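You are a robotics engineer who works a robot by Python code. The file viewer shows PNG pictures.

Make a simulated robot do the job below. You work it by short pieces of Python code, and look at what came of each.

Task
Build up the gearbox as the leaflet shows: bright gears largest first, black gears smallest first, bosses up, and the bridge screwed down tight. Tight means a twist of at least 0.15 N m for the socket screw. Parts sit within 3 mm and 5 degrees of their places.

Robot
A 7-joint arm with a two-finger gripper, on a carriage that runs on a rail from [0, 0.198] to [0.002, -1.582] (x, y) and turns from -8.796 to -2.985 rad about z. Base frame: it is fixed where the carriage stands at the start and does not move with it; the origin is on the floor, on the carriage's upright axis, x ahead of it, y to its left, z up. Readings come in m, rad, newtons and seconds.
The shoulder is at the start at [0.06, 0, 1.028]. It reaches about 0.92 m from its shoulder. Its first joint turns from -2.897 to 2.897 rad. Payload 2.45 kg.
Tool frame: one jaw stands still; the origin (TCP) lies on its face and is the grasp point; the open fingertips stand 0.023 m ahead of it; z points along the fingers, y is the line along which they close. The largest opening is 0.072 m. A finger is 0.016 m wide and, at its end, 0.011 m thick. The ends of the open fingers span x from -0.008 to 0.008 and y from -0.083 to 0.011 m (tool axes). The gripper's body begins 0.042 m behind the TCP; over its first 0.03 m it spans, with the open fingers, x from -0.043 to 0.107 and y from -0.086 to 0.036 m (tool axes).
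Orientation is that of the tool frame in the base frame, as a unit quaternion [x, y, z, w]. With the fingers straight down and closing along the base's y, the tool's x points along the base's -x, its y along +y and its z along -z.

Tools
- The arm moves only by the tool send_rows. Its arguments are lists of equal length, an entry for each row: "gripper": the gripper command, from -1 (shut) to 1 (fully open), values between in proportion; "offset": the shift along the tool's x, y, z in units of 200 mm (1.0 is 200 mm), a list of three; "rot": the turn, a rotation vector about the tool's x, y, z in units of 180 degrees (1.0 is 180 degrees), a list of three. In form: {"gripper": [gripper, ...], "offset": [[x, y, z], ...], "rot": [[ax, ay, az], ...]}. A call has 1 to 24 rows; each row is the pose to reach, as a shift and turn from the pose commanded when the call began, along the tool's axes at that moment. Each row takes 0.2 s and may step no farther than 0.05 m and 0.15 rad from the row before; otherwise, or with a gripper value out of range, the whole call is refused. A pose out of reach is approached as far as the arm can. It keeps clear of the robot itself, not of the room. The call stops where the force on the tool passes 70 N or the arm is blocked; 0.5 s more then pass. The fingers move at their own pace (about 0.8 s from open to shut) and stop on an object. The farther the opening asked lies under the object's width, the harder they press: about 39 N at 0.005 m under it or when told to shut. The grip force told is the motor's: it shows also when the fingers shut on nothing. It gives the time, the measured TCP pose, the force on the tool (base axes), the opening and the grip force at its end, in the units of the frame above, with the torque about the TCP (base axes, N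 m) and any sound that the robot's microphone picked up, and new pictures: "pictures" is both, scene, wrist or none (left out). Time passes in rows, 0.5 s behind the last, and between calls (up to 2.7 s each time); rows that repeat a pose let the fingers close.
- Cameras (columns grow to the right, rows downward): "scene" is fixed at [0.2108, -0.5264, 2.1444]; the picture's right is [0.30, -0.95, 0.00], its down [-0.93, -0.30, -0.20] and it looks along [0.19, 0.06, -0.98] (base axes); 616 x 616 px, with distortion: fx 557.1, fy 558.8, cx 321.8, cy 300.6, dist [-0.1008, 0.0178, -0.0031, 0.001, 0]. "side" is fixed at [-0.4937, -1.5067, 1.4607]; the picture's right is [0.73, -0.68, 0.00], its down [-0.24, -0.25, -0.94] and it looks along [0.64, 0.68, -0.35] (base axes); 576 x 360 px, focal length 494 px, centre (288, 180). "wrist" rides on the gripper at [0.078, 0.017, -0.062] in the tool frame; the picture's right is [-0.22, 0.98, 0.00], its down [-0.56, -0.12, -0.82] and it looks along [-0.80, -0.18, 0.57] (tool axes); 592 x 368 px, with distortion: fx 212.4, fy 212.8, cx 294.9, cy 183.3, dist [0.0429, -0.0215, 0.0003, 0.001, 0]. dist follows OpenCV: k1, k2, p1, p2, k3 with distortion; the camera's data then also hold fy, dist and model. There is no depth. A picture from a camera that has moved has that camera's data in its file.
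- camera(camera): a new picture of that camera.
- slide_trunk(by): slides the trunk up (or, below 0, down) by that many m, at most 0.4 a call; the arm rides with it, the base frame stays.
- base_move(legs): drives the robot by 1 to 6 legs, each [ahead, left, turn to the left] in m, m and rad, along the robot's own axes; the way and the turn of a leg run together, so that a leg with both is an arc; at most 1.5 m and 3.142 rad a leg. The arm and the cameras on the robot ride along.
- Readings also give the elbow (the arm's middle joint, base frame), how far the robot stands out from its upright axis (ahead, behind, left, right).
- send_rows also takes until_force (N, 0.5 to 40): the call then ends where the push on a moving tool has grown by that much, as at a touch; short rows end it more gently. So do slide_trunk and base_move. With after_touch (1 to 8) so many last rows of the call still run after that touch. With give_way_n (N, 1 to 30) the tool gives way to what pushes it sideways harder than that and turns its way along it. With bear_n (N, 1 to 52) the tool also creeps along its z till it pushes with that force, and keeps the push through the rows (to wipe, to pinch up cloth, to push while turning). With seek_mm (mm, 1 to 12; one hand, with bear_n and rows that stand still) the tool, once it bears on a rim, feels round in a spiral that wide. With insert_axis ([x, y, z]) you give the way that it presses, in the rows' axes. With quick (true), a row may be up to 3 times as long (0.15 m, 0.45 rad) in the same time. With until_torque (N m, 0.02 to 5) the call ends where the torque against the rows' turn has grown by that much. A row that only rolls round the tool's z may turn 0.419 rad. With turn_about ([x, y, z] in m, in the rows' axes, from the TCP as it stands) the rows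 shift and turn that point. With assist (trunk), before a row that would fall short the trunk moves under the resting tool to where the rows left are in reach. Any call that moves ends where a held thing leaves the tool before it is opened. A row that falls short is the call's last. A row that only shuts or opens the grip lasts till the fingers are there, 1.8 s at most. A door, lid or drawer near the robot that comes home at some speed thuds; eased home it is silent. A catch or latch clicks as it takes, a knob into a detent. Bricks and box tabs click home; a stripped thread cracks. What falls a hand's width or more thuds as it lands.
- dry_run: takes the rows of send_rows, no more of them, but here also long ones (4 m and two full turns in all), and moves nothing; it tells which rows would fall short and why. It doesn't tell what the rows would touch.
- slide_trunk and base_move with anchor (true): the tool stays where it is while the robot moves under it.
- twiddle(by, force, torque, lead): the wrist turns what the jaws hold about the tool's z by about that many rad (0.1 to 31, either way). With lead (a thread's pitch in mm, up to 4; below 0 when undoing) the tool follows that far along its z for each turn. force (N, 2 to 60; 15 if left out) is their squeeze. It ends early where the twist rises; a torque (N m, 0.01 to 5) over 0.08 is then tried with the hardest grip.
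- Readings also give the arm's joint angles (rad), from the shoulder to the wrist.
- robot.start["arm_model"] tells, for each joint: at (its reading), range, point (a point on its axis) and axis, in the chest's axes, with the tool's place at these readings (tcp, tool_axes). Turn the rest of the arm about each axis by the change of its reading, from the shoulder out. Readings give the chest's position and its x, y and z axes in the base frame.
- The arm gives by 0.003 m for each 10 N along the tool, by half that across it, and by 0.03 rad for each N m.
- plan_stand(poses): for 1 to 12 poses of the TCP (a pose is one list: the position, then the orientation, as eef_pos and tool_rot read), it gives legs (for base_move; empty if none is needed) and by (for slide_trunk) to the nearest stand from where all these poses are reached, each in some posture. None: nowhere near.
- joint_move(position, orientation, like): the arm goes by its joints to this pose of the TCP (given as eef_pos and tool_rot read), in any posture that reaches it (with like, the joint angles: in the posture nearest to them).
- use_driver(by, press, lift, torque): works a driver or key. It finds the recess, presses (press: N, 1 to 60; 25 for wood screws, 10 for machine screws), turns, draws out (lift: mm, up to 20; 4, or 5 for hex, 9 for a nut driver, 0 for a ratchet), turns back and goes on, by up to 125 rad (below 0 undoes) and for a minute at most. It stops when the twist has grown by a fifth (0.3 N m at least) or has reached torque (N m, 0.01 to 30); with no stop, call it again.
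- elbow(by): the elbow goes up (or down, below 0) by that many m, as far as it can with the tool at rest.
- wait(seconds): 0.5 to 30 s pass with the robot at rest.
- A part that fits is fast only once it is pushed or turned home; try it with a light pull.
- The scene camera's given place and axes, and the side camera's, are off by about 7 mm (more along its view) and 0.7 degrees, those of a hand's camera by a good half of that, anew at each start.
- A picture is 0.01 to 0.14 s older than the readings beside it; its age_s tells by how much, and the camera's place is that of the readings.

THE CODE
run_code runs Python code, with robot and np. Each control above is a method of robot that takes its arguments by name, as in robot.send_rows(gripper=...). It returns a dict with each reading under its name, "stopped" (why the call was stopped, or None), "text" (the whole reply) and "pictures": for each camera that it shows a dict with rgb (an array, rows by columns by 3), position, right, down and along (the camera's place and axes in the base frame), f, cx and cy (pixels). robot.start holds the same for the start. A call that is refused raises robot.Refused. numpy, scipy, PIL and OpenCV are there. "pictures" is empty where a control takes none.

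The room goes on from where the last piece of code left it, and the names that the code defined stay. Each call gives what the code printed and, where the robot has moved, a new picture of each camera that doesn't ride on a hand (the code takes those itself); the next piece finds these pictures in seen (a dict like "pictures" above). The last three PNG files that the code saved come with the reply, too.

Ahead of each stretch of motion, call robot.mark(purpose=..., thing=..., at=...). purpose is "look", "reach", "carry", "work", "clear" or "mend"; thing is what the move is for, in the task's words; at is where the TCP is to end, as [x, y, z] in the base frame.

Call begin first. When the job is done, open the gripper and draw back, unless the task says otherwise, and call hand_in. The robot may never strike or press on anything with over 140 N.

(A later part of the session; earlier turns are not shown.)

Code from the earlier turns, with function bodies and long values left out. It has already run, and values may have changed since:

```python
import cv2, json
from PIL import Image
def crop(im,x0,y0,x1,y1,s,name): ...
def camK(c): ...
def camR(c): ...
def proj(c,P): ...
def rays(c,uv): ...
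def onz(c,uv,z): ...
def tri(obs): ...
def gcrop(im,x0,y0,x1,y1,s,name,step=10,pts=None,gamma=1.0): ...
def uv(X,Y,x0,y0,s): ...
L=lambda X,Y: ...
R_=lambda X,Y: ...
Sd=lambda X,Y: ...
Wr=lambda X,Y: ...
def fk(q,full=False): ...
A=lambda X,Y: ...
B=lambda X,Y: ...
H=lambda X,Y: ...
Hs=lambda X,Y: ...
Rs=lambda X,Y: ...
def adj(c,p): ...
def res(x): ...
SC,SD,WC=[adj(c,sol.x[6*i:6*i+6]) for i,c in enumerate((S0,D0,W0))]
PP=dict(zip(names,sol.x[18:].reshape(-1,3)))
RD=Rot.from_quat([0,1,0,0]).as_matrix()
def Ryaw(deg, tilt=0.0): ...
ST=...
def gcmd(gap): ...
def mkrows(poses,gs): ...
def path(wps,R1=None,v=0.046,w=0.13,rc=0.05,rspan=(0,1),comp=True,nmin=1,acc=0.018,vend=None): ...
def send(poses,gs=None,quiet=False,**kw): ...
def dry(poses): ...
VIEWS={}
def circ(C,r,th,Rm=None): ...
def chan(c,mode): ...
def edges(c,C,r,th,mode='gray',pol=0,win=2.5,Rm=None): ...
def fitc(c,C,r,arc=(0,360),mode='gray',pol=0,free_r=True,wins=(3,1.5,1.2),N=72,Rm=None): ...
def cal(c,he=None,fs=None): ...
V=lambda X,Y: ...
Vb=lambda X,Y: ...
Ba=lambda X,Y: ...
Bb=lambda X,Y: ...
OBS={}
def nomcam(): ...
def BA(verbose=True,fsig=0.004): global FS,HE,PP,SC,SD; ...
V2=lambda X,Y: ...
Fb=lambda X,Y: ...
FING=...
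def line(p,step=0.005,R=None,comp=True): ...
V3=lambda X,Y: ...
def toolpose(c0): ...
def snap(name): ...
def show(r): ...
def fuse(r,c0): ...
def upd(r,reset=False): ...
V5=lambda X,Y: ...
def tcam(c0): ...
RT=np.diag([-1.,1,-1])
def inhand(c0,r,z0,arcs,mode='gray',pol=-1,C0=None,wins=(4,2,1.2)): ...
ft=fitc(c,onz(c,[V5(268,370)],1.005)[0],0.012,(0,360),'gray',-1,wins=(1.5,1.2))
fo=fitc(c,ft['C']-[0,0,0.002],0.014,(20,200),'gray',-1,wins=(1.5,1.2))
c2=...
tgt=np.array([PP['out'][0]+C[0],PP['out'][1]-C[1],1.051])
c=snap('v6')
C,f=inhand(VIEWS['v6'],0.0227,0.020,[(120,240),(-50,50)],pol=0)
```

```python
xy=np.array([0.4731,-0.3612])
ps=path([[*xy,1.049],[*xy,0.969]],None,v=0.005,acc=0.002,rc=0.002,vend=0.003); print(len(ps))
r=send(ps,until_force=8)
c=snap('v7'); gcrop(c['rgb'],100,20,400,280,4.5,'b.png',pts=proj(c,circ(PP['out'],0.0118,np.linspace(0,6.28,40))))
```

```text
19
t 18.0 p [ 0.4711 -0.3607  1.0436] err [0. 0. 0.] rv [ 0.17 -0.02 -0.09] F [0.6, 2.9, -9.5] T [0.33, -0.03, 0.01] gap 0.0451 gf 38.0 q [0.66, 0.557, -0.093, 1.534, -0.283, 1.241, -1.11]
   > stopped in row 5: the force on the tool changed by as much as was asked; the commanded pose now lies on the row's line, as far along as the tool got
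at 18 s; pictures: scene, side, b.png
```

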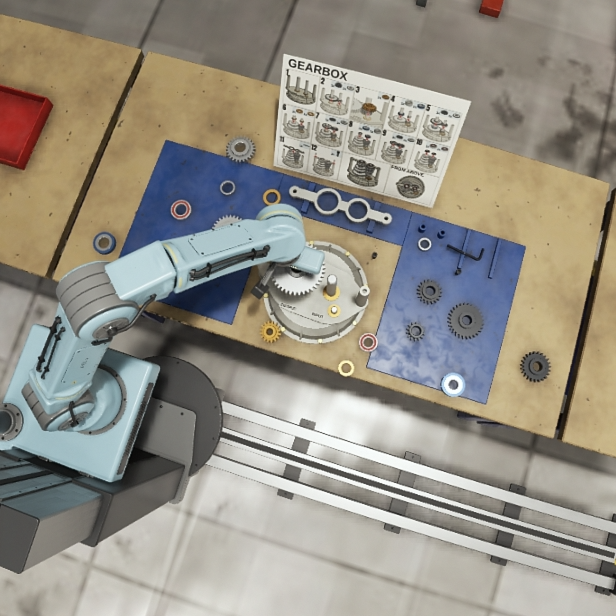

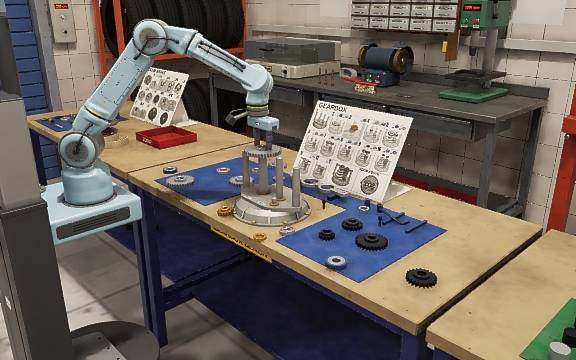

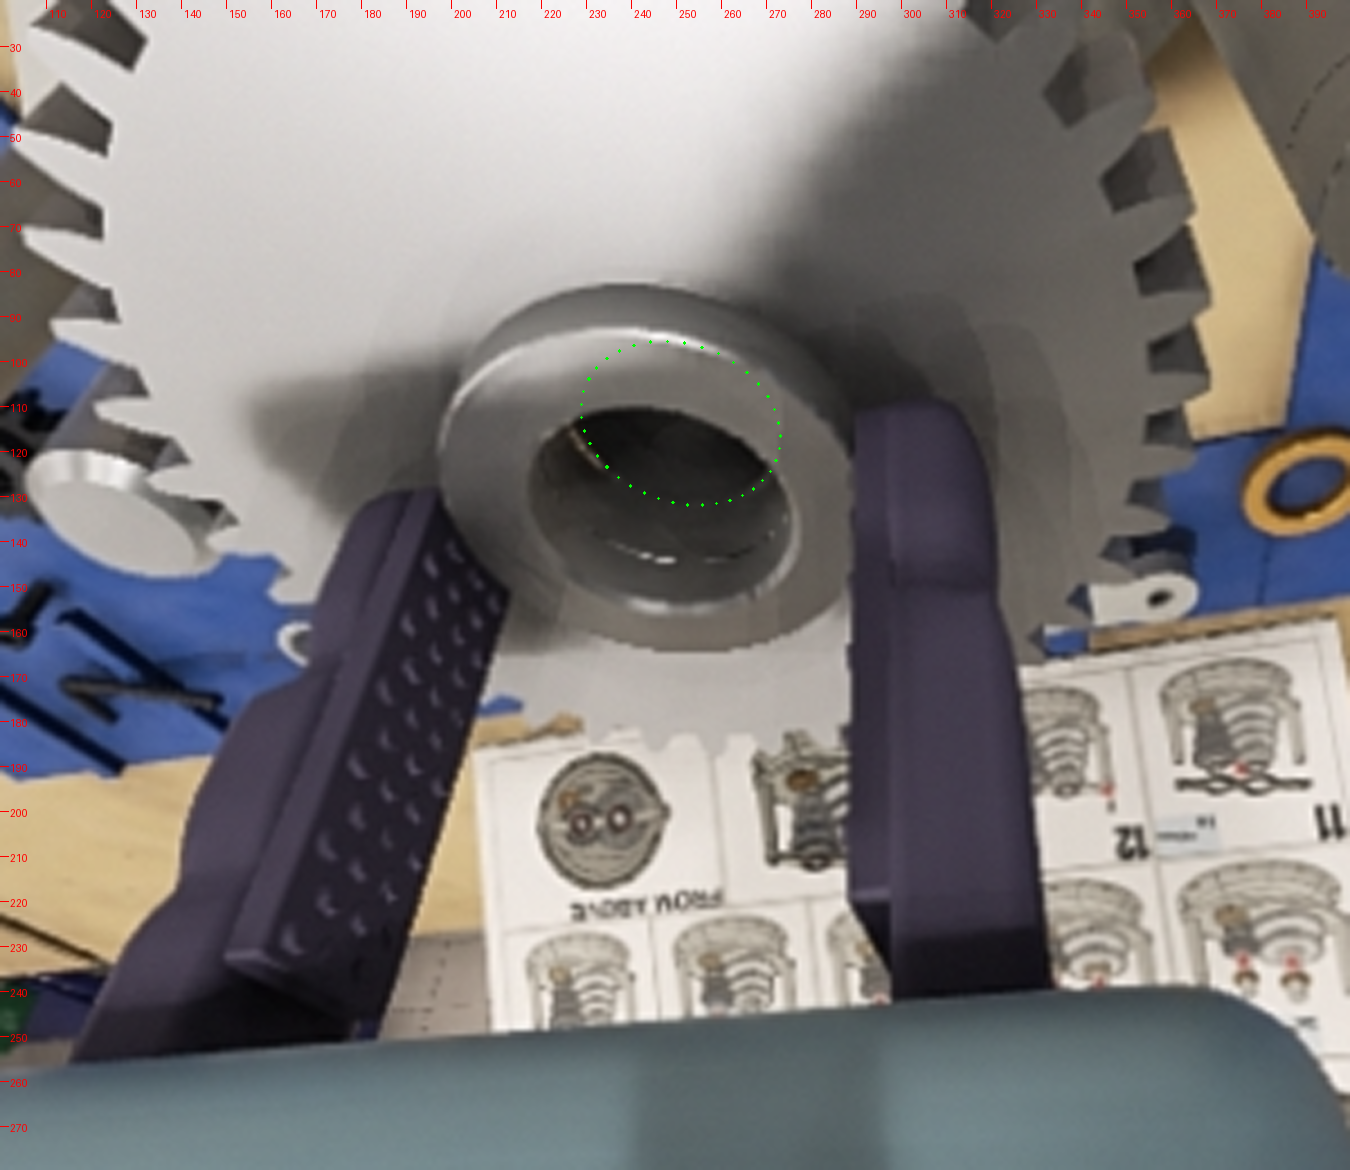

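```python
print(VIEWS['v7']['raw'],VIEWS['v6']['raw'])
C,f=inhand(VIEWS['v7'],0.0227,0.020,[(120,240),(-50,50)],pol=0); print(C,'gear xy',ST['p']+ST['R']@C)
gcrop(VIEWS['v7']['rgb'],205,95,290,165,14,'a.png',gamma=0.45,step=5)
gcrop(VIEWS['v6']['rgb'],205,95,290,165,14,'b.png',gamma=0.6,step=5)
for v in ('v6','v7'):
    c=cal(VIEWS[v]); f=fitc(c,PP['in'],0.009,(-100,10),'gray',-1,free_r=False); print(v,'in top',f['C'],f['rms'])
    f=fitc(c,PP['bhL'],0.0035,(0,360),'gray',1); print(v,'bhL',f['C'],PP['bhL'],f['rms'])
c=cal(VIEWS['v7']); f=fitc(c,PP['in']-[0,0,0.002],0.0112,(120,230),'gray',-1,free_r=False); print('in',f['C'],f['rms'])
```

```text
(array([ 0.4711, -0.3604,  1.0442]), array([ 0.4704, -0.3611,  1.0431]), array([ 0.4718, -0.3607,  1.0435])) (array([ 0.4732, -0.3626,  1.0533]), array([ 0.4717, -0.3617,  1.0532]), array([ 0.4723, -0.3624,  1.0531]))
[ 0.0009 -0.0233  0.0199] gear xy [ 0.4702 -0.384   1.0236]
v6 in top [ 0.4724 -0.4616  1.0061] 0.062104888977000054
v6 bhL [ 0.6941 -0.2975  0.85  ] [ 0.6942 -0.2978  0.85  ] 0.15479001772081952
v7 in top [ 0.4716 -0.4633  1.0061] 0.06428942127519191
v7 bhL [ 0.6952 -0.2977  0.85  ] [ 0.6942 -0.2978  0.85  ] 0.08538236296234822
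in [ 0.4714 -0.4627  1.0041] 0.0805540809254635
at 18 s; pictures: a.png, b.png
```

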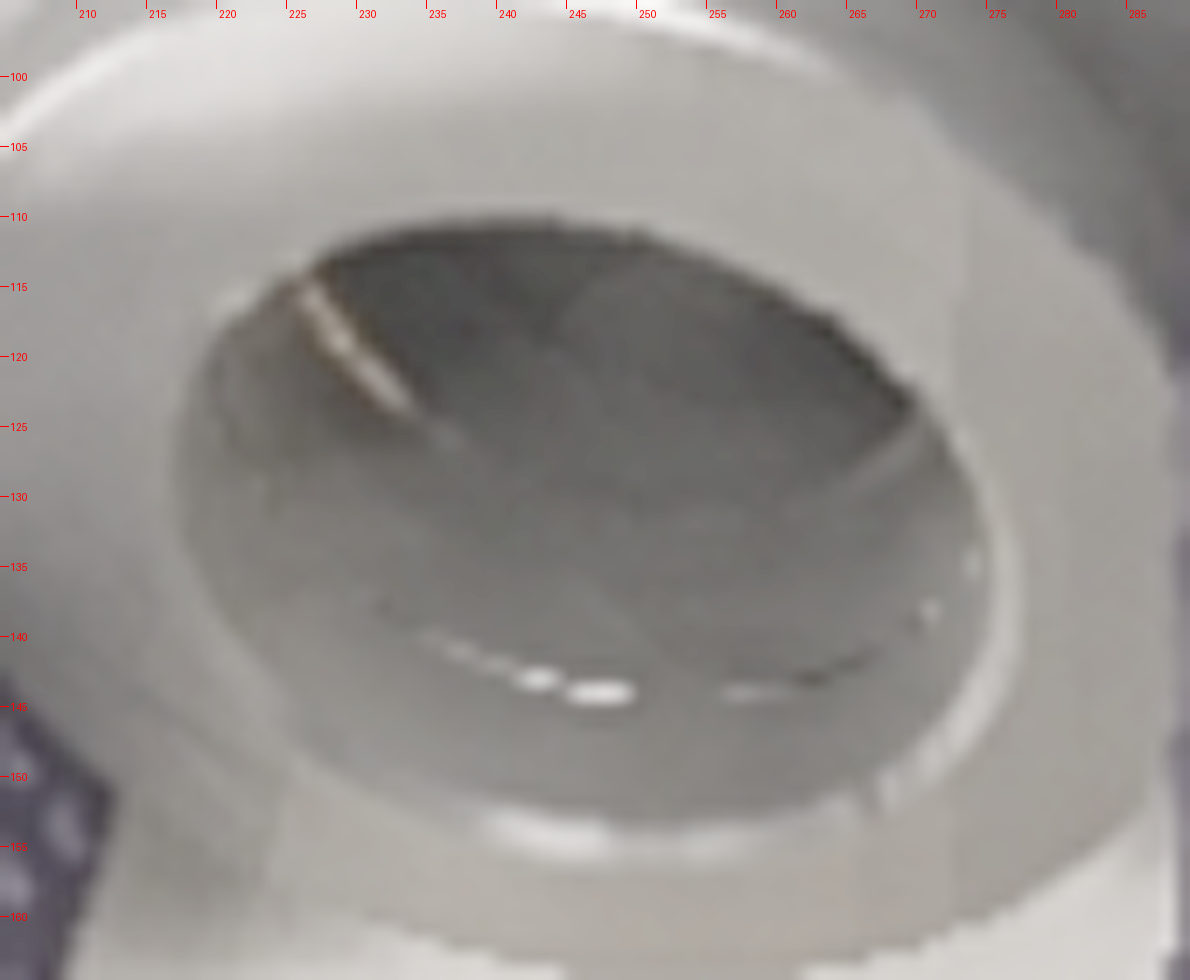

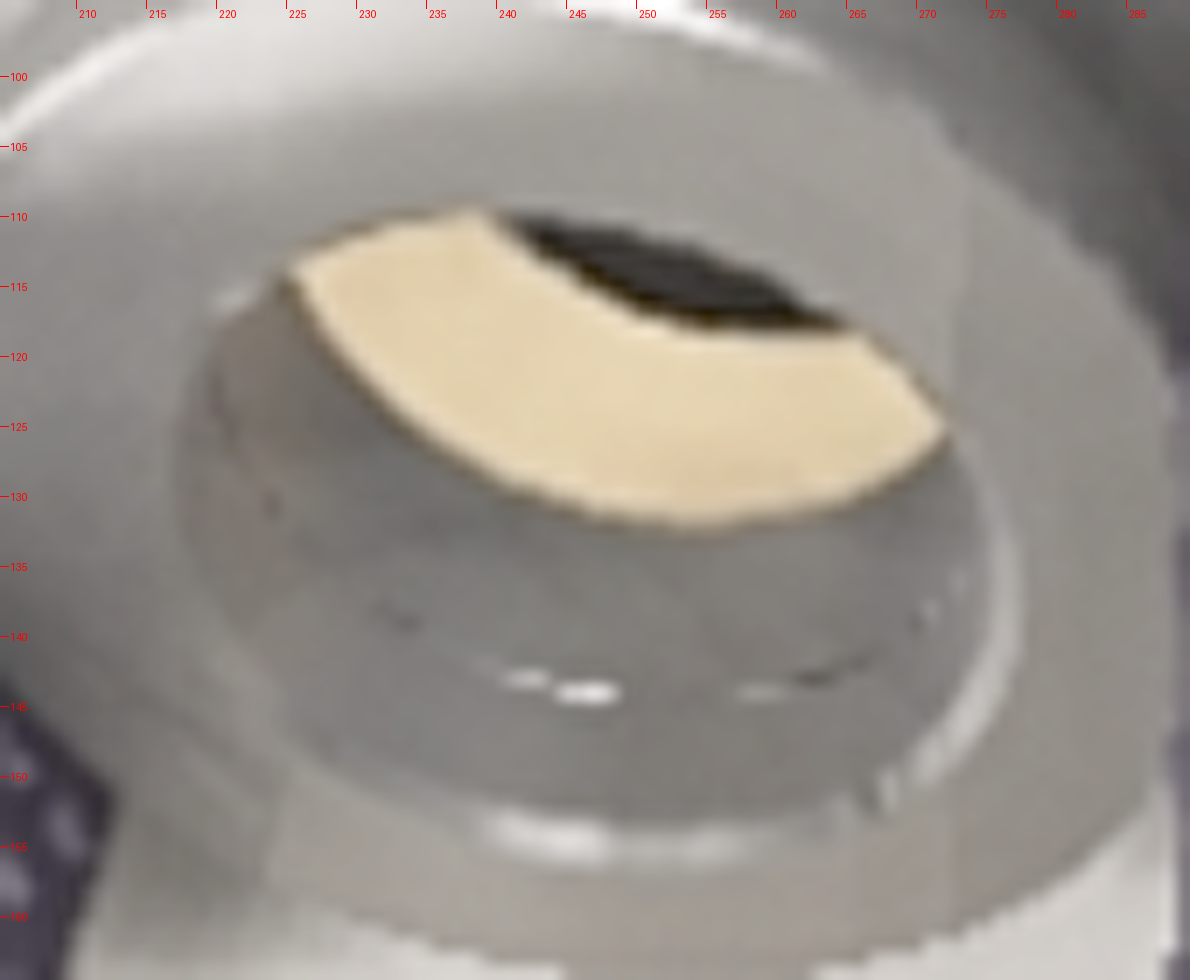

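```python
xy=ST['cp'][:2]+[0.0001,0.0005]
ps=path([[*xy,1.041],[*xy,0.970]],None,v=0.005,acc=0.002,rc=0.002,vend=0.003); print(len(ps))
r=send(ps,until_force=12)
c=snap('v8'); gcrop(c['rgb'],100,20,400,280,4.5,'b.png',pts=proj(c,circ(PP['out'],0.0118,np.linspace(0,6.28,40))))
```

```text
17
t 21.6 p [ 0.4712 -0.361   0.972 ] err [-0.  -0.8  2. ] rv [ 0.01 -0.04 -0.14] F [-1.7, 3.8, -7.3] T [0.26, 0.02, -0.05] gap 0.0451 gf 37.1 q [0.665, 0.641, -0.084, 1.621, -0.211, 1.031, -1.047]
at 22 s; pictures: scene, side, b.png
```

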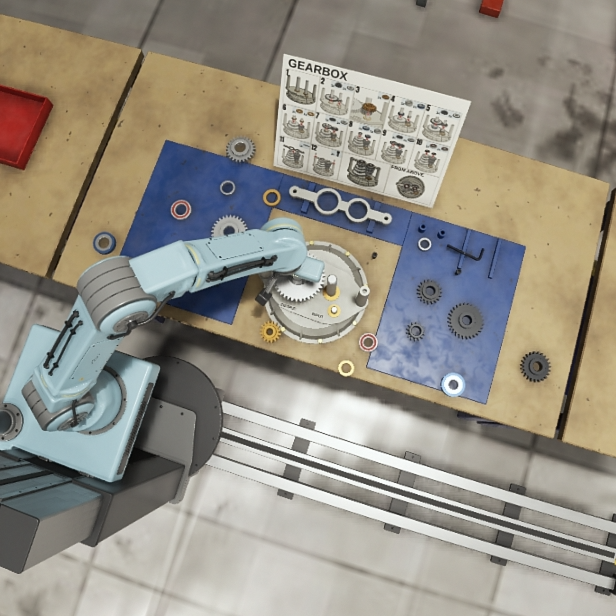

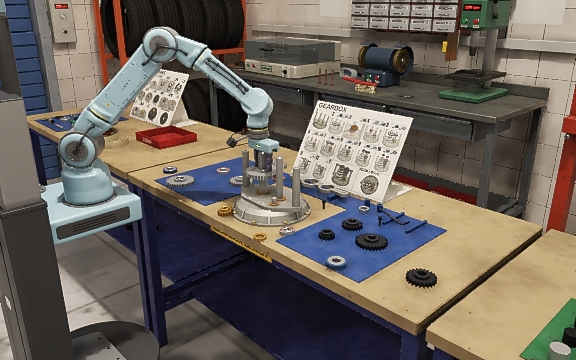

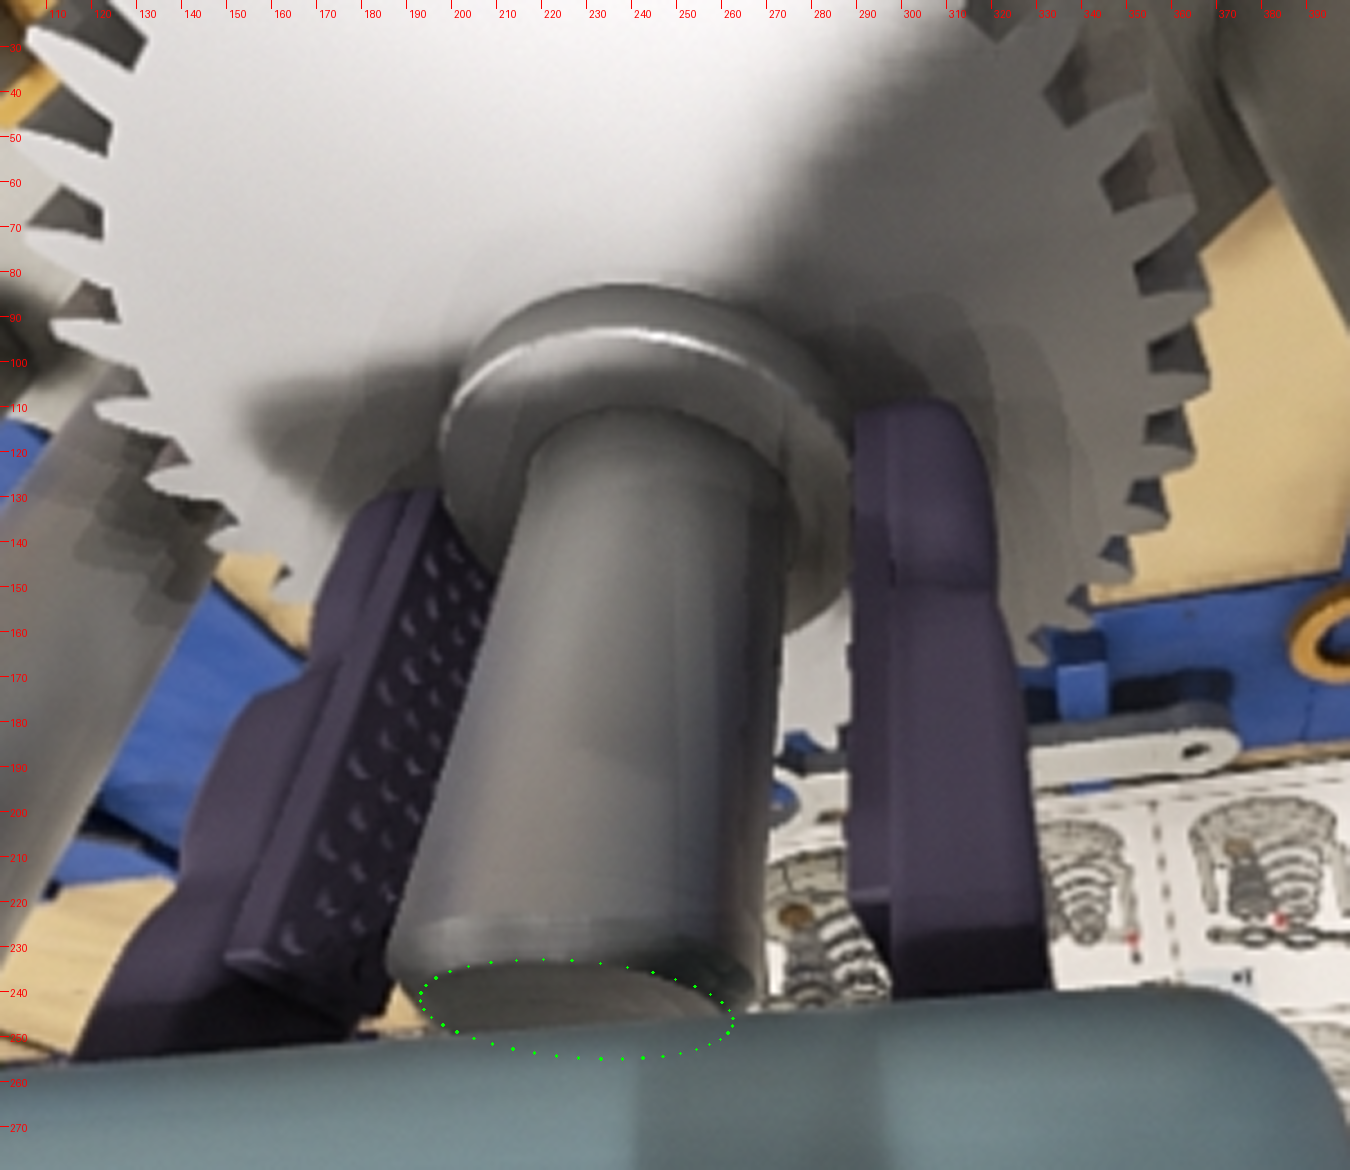

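```python
p=ST['cp']+[-0.0002,0.0005,-0.004]; R=ST['cR']; g0=ST['g']
p2=p+[0,0.0015,0]
r=send([(p,R),(p,R),(p2,R)],[g0,g0,gcmd(0.053)])
c=snap('v9'); gcrop(c['rgb'],100,0,400,260,4.5,'a.png')
robot.mark(purpose='clear',thing='largest bright gear',at=[0.471,-0.358,1.05])
r=send(path([[ST['p'][0],ST['p'][1],1.05]],RD))
c=snap('v10'); gcrop(c['rgb'],60,0,420,220,4.3,'b.png')
```

```text
t 22.8 p [ 0.4729 -0.3587  0.9681] err [ 1.9 -0.4  2.1] rv [-0.28 -0.13  0.16] F [-0.1, 0.3, 0.3] T [0.0, 0.02, 0.0] gap 0.0535 gf 0.1 q [0.66, 0.644, -0.082, 1.63, -0.208, 1.011, -1.038]
t 24.2 p [ 0.474  -0.3586  1.0507] err [ 3.  -0.3  2.8] rv [ 0.15 -0.07  0.08] F [-0.2, 0.2, 0.7] T [-0.01, 0.01, 0.05] gap 0.0535 gf 0.1 q [0.656, 0.55, -0.091, 1.52, -0.295, 1.265, -1.112]
at 24 s; pictures: scene, side, a.png, b.png
```

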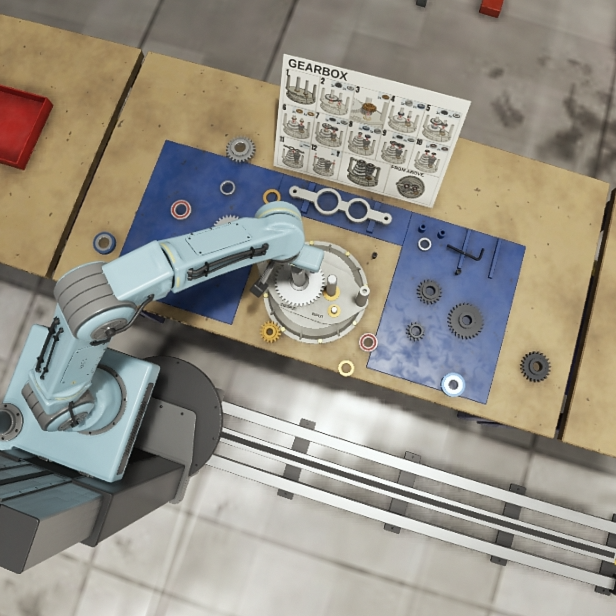

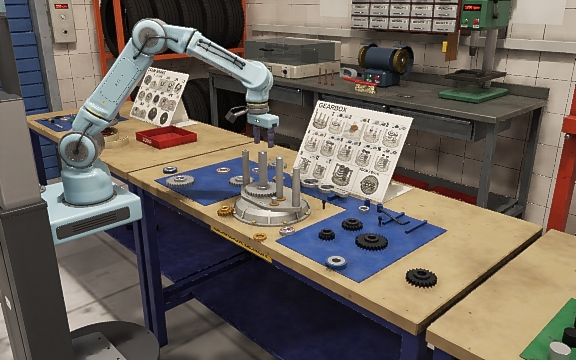

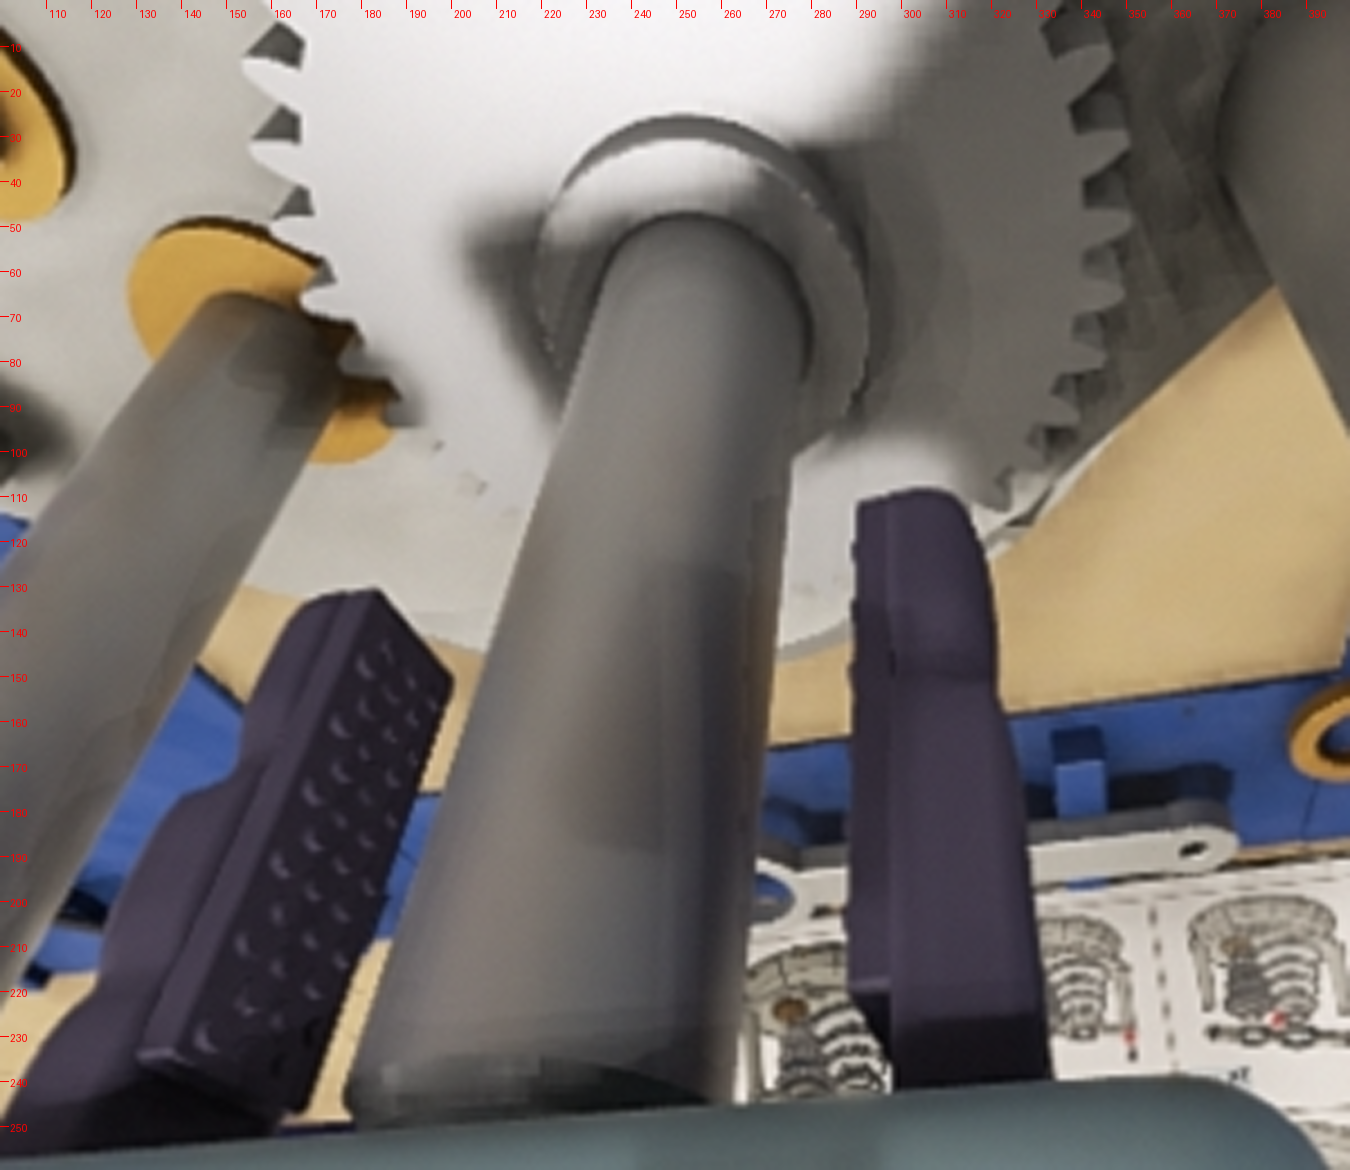

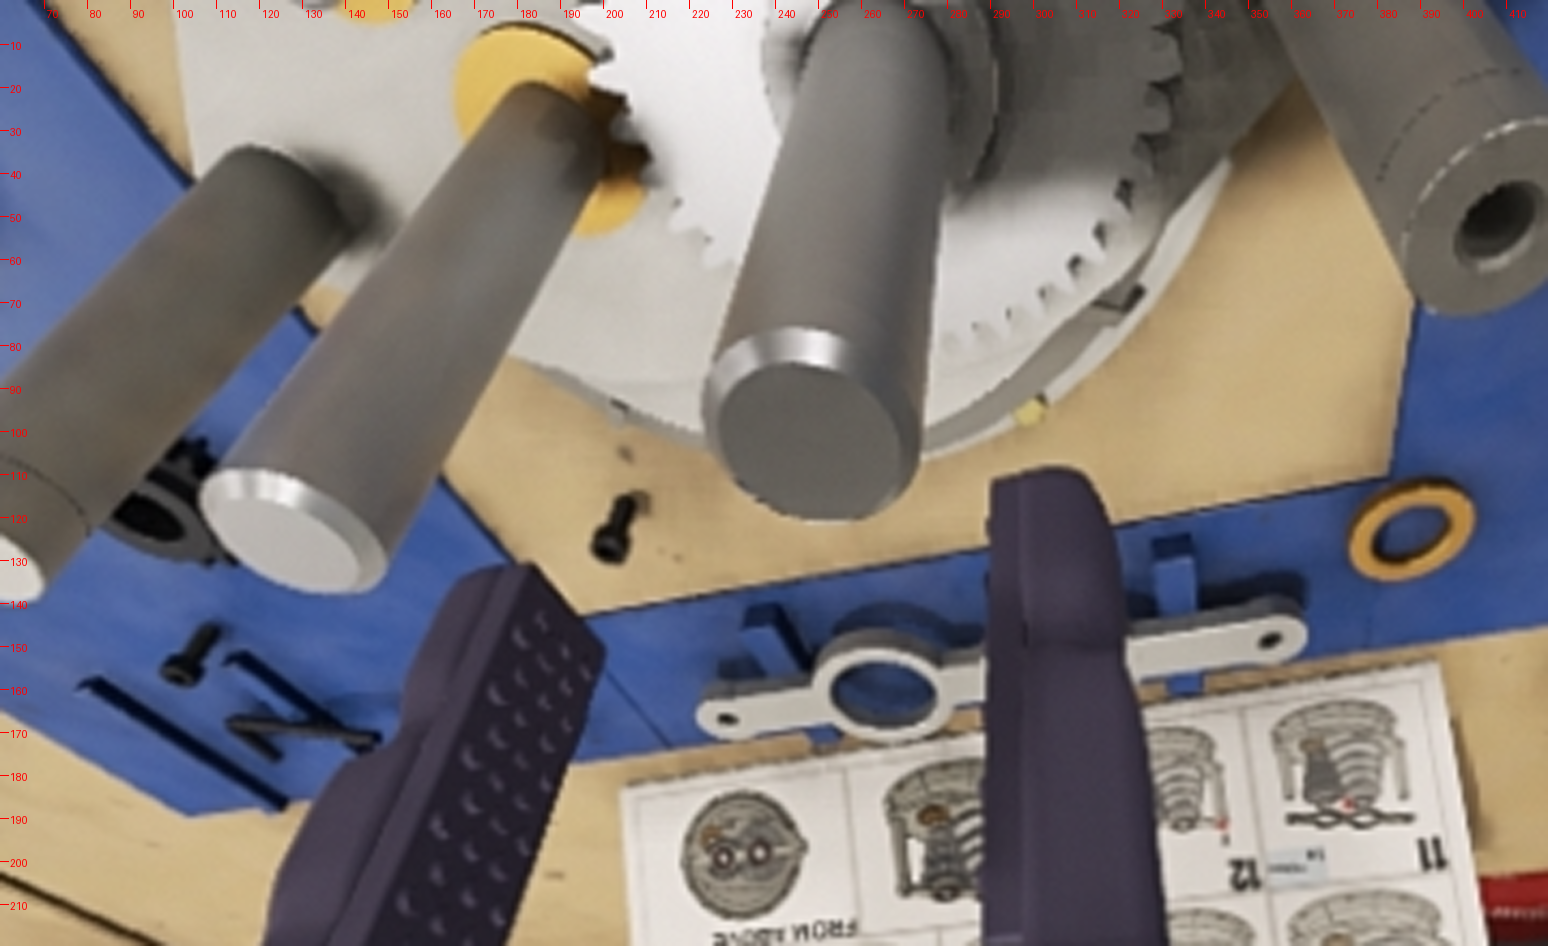

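```python
V10=lambda X,Y:uv(X,Y,60,0,4.3)
c=cal(VIEWS['v10']); allp=[]
def addc(v,k,r,arc,mode,pol,dz=0,sig=0.25,free=True,C=None,wins=(3,1.5,1.2),name=None):
    c=cal(VIEWS[v]); f=fitc(c,(PP[k] if C is None else C)+np.array([0,0,dz]),r,arc,mode,pol,free_r=free,wins=wins)
    OBS[(v,name or k)]=(proj(c,f['C']-[0,0,dz])[0],sig); print(v,k,f['C']-[0,0,dz],round(f['r'],5),round(f['rms'],2),f['n']); allp.extend(f['fit']); return f
addc('v10','out',0.0118,[(-80,80),(150,200)],'col',0,wins=(2,1.2))
addc('v10','in',0.0088,[(-130,60),(100,200)],'gray',-1,wins=(2,1.2))
addc('v10','pL',0.011,[(-100,0),(140,250)],'gray',0)
addc('v10','wi',0.0197,(170,290),'yel',-1,free=False)
addc('v10','bhL',0.0035,(0,360),'gray',1); addc('v10','bhR',0.0035,(0,360),'gray',1)
addc('v10','waL',0.0126,(0,360),'yel',1)
OBS[('v10','m5')]=(V10(187,817),0.5); OBS[('v10','s1')]=(V10(610,550),0.5); OBS[('v10','s2')]=(V10(179,675),0.5)
gcrop(c['rgb'],60,0,420,220,4.3,'b.png',pts=allp)
addc('v9','wi',0.0197,[(170,290),(-10,30)],'yel',-1,free=False); addc('v9','bhL',0.0035,(0,360),'gray',1)
addc('v8','bhL',0.0035,(0,360),'gray',1); addc('v8','out',0.0118,(120,250),'gray',0,free=False,sig=0.5)
addc('v7','in',0.0088,[(-130,20),(120,200)],'gray',-1,wins=(2,1.2)); addc('v7','bhL',0.0035,(0,360),'gray',1); addc('v7','waL',0.0126,(60,300),'yel',1,free=False)
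FING.append(('v9',[0.008,-0.0534,0.023],uv(377,588,100,0,4.5),0.6)); 
s=BA(['G1','out','in','pL','pR','stub','wo','wi','m2','spS','B1','B2','s1','s2','bhL','bhR','waL'])
```

```text
v10 out [ 0.4727 -0.3841  1.006 ] 0.01164 0.16 36
v10 in [ 0.4727 -0.4627  1.0061] 0.00869 0.07 42
v10 pL [ 0.4724 -0.2968  0.9893] 0.01115 0.14 32
v10 wi [ 0.4728 -0.4619  0.8718] 0.0197 0.18 19
v10 bhL [ 0.6953 -0.2977  0.85  ] 0.00431 0.13 72
v10 bhR [ 0.6954 -0.535   0.85  ] 0.00414 0.09 72
v10 waL [ 0.6688 -0.2439  0.8303] 0.01329 0.16 72
v9 wi [ 0.4721 -0.4617  0.8718] 0.0197 0.34 27
v9 bhL [ 0.6935 -0.297   0.85  ] 0.00407 0.15 72
v8 bhL [ 0.6927 -0.2982  0.85  ] 0.0042 0.12 72
v8 out [ 0.472  -0.3849  1.006 ] 0.0118 0.13 23
v7 in [ 0.4718 -0.4635  1.0061] 0.00877 0.09 32
v7 bhL [ 0.6952 -0.2977  0.85  ] 0.00411 0.09 72
v7 waL [ 0.6678 -0.2436  0.8303] 0.0126 0.15 48
HE [ 0.0006  0.0038  0.0111  0.0107 -0.0058  0.0049] +- [0.0005 0.0003 0.001  0.0013 0.0012 0.0011] FS 0.0 0.002 rms 0.61 fing [-1.6 -0.5  2.   0.8 -0.9  2.4 -1.  -0.8  2.1  0.9  0.6 -0.9]
cam in tool [ 0.0672  0.0156 -0.0585]
m2 [ 0.3323 -0.2534  0.8229] [1.  0.9 1. ] {'scene': 0.1, 'side': 0.3, 'start': 0.1}
out [ 0.472  -0.3842  1.0061] [0.6 0.6 0.7] {'scene': 0.2, 'side': 0.2, 'start': 0.4, 'v1': 0.2, 'v5': 0.3, 'v10': 0.0, 'v8': 0.3}
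in [ 0.4718 -0.4622  1.0064] [0.7 0.8 0.8] {'scene': 0.2, 'side': 0.4, 'v1': 0.1, 'v10': 0.1, 'v7': 0.1}
pL [ 0.4713 -0.2978  0.9901] [0.7 0.7 1. ] {'scene': 0.4, 'side': 0.2, 'start': 0.2, 'v1': 0.3, 'v10': 0.1}
pR [ 0.4722 -0.5351  0.9901] [1.  0.9 1. ] {'scene': 0.1, 'side': 0.3, 'start': 0.3}
stub [ 0.4316 -0.4816  0.8903] [0.8 0.8 1.2] {'scene': 0.3, 'side': 0.2, 'v1': 0.3}
B1 [ 0.4495 -0.6823  0.844 ] [1.  1.1 1. ] {'scene': 0.0, 'side': 0.1, 'start': 0.4, 'v1': 0.1}
B2 [ 0.5531 -0.6879  0.844 ] [1.  1.1 1. ] {'scene': 0.1, 'side': 0.0, 'start': 0.2, 'v5': 0.2}
spS [ 0.6633 -0.6446  0.8384] [1.1 1.1 1.1] {'scene': 0.5, 'side': 0.1, 'start': 0.3, 'v1': 0.1, 'v5': 0.1}
G1 [0.7106 0.0336 0.8431] [0.7 0.7 0.9] {'scene': 0.4, 'side': 0.6, 'start': 0.3, 'v1': 0.1, 'v2': 0.1, 'v3': 0.1}
waL [ 0.6674 -0.2443  0.8305] [1.4 0.9 1.5] {'scene': 0.1, 'side': 0.3, 'v1': 0.2, 'v10': 0.1, 'v7': 0.3}
s1 [ 0.5979 -0.5336  0.8479] [1.  1.  1.3] {'scene': 0.1, 'side': 0.1, 'v1': 0.3, 'v10': 0.1}
s2 [ 0.6179 -0.739   0.8533] [1.1 1.3 1.2] {'scene': 0.0, 'side': 0.2, 'v5': 0.2, 'v10': 0.4}
wo [ 0.4718 -0.3841  0.8718] [0.7 0.7 1. ] {'v1': 0.0, 'scene': 0.3, 'side': 0.2}
wi [ 0.472  -0.4621  0.8719] [0.7 0.8 0.9] {'v1': 0.1, 'scene': 0.1, 'v5': 0.4, 'v10': 0.1, 'v9': 0.0}
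bhR [ 0.6946 -0.5355  0.8496] [1.2 1.  1.1] {'v1': 0.1, 'scene': 0.0, 'v10': 0.0}
bhL [ 0.6944 -0.2977  0.8496] [1.2 0.7 1.1] {'v1': 0.1, 'scene': 0.1, 'v10': 0.2, 'v9': 0.2, 'v8': 0.2, 'v7': 0.4}
at 24 s; pictures: b.png
```

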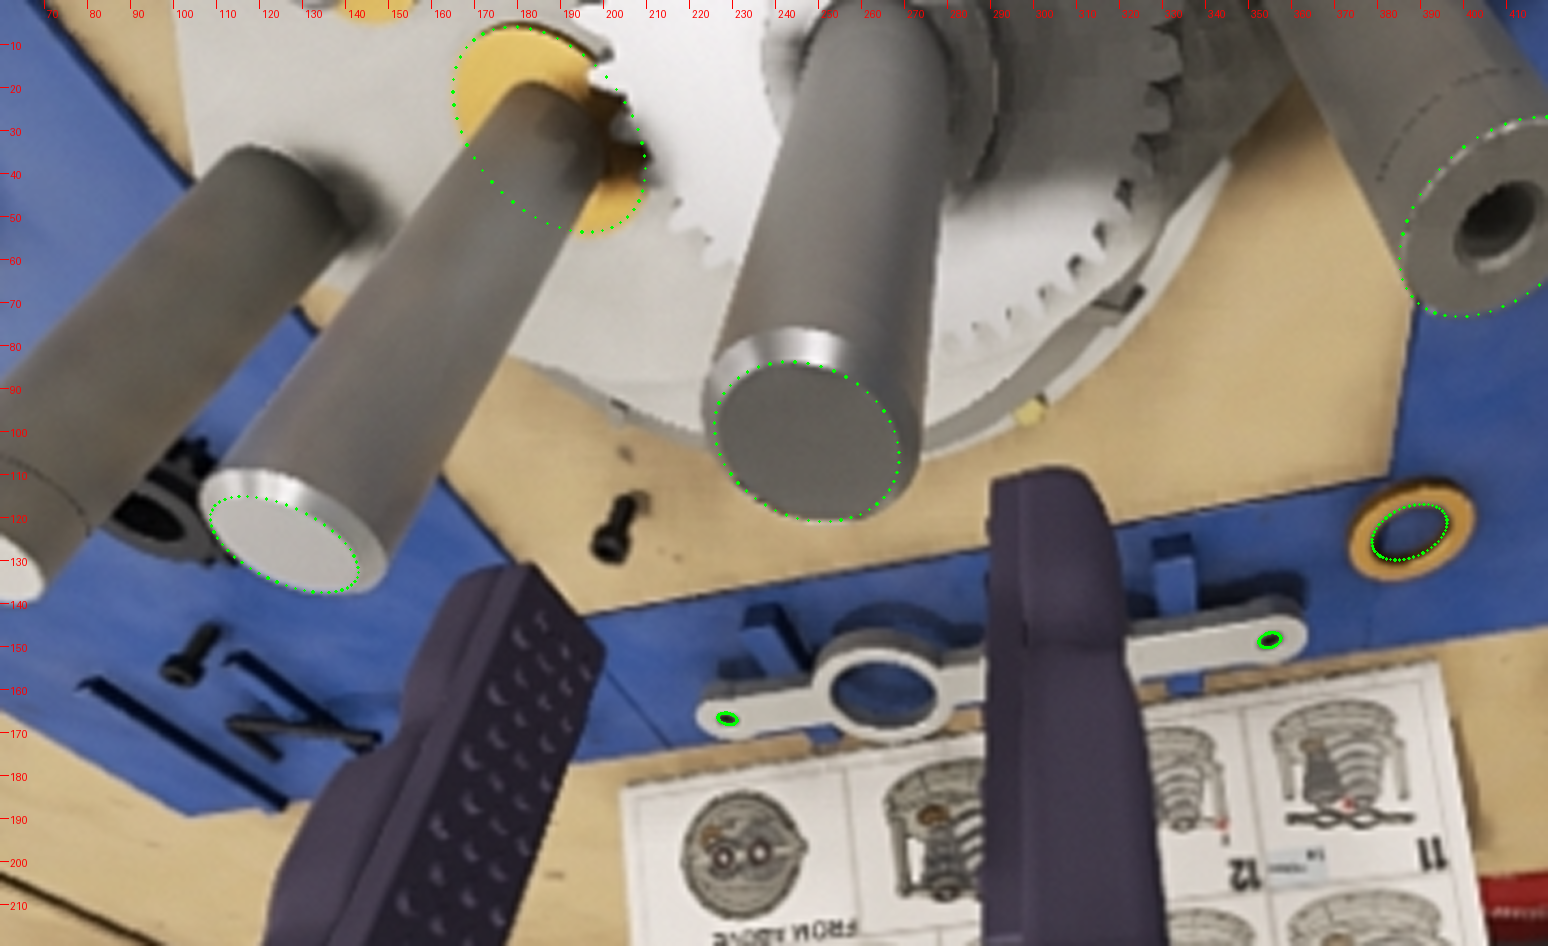

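```python
def ortho(c,C,half,res=0.0002,Rm=None):
    n=int(2*half/res); a=(np.arange(n)-(n-1)/2)*res
    # picture: up = +x, left = +y
    X,Y=np.meshgrid(-a,-a,indexing='ij'); v=np.c_[X.ravel(),Y.ravel(),np.zeros(n*n)]
    P=np.array(C)+(v if Rm is None else v@Rm.T); u=proj(c,P).astype(np.float32).reshape(n,n,2)
    u[(((P-c['position'])@camR(c)[2])<0.2*np.linalg.norm(P-c['position'],axis=1)).reshape(n,n)]=-10
    return cv2.remap(c['rgb'],u[...,0],u[...,1],cv2.INTER_CUBIC)
def polar(c,C,r0,r1,nr=40,nt=720,Rm=None):
    th=np.arange(nt)*2*np.pi/nt; rr=np.linspace(r0,r1,nr)
    u=np.stack([proj(c,circ(C,r,th,Rm)) for r in rr]).astype(np.float32)
    return cv2.remap(c['rgb'],u[...,0],u[...,1],cv2.INTER_CUBIC)
def scene_now():
    c=dict(SC); c['rgb']=robot.camera(camera='scene')['pictures']['scene']['rgb']; return c
def side_now():
    c=dict(SD); c['rgb']=robot.camera(camera='side')['pictures']['side']['rgb']; return c
for k,rp in [('G1',.057),('G2',.049),('G3',.043),('G4',.034),('B1',.021),('B2',.029),('B3',.036),('B4',.044),('pin',.024)]:
    im=polar(SC,PP[k]-[0,0,0.0075],rp-0.002,rp+0.002,5).astype(float).mean((0,2)); F=np.fft.rfft(im-im.mean()); a=np.abs(F); a[:9]=0
    N=a.argmax(); print(k,N,np.argsort(-a)[:3],a[np.argsort(-a)[:3]].round(),'phase',np.degrees(-np.angle(F[N])/N).round(2))
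ims=[ortho(cal(VIEWS['v9']),[0.472,-0.3842,0.8865],0.07),ortho(tcam(VIEWS['v5']),[0.001,-0.0232,0.027],0.07,Rm=RT)]
Image.fromarray(np.hstack(ims)).save('a.png')
ims=[ortho(SC,PP[k]-[0,0,0.0075],0.06,0.0004) for k in ('G1','G2','G3','G4','pin','B1','B2','B3','B4','blueL','blueS','brL','brS','spL','spS')]
Image.fromarray(np.vstack([np.hstack(ims[i:i+5]) for i in (0,5,10)])).save('b.png')
```

```text
G1 38 [38 37 39] [9257. 5796. 3097.] phase -1.73
G2 33 [33 32 34] [19072.  2928.  1227.] phase 2.23
G3 29 [29 28 30] [19810.  4659.  2691.] phase 3.93
G4 24 [24 25 23] [7605. 4438. 3507.] phase 1.59
B1 13 [13 14 16] [6869. 4991. 2928.] phase 1.36
B2 18 [18 20 21] [6865. 4266. 2584.] phase -8.04
B3 22 [22 25 23] [8300. 6007. 3465.] phase -1.14
B4 27 [27 29 30] [4989. 4459. 4293.] phase 1.3
pin 16 [16 15 18] [7612. 5326. 3133.] phase 5.68
at 24 s; pictures: a.png, b.png
```

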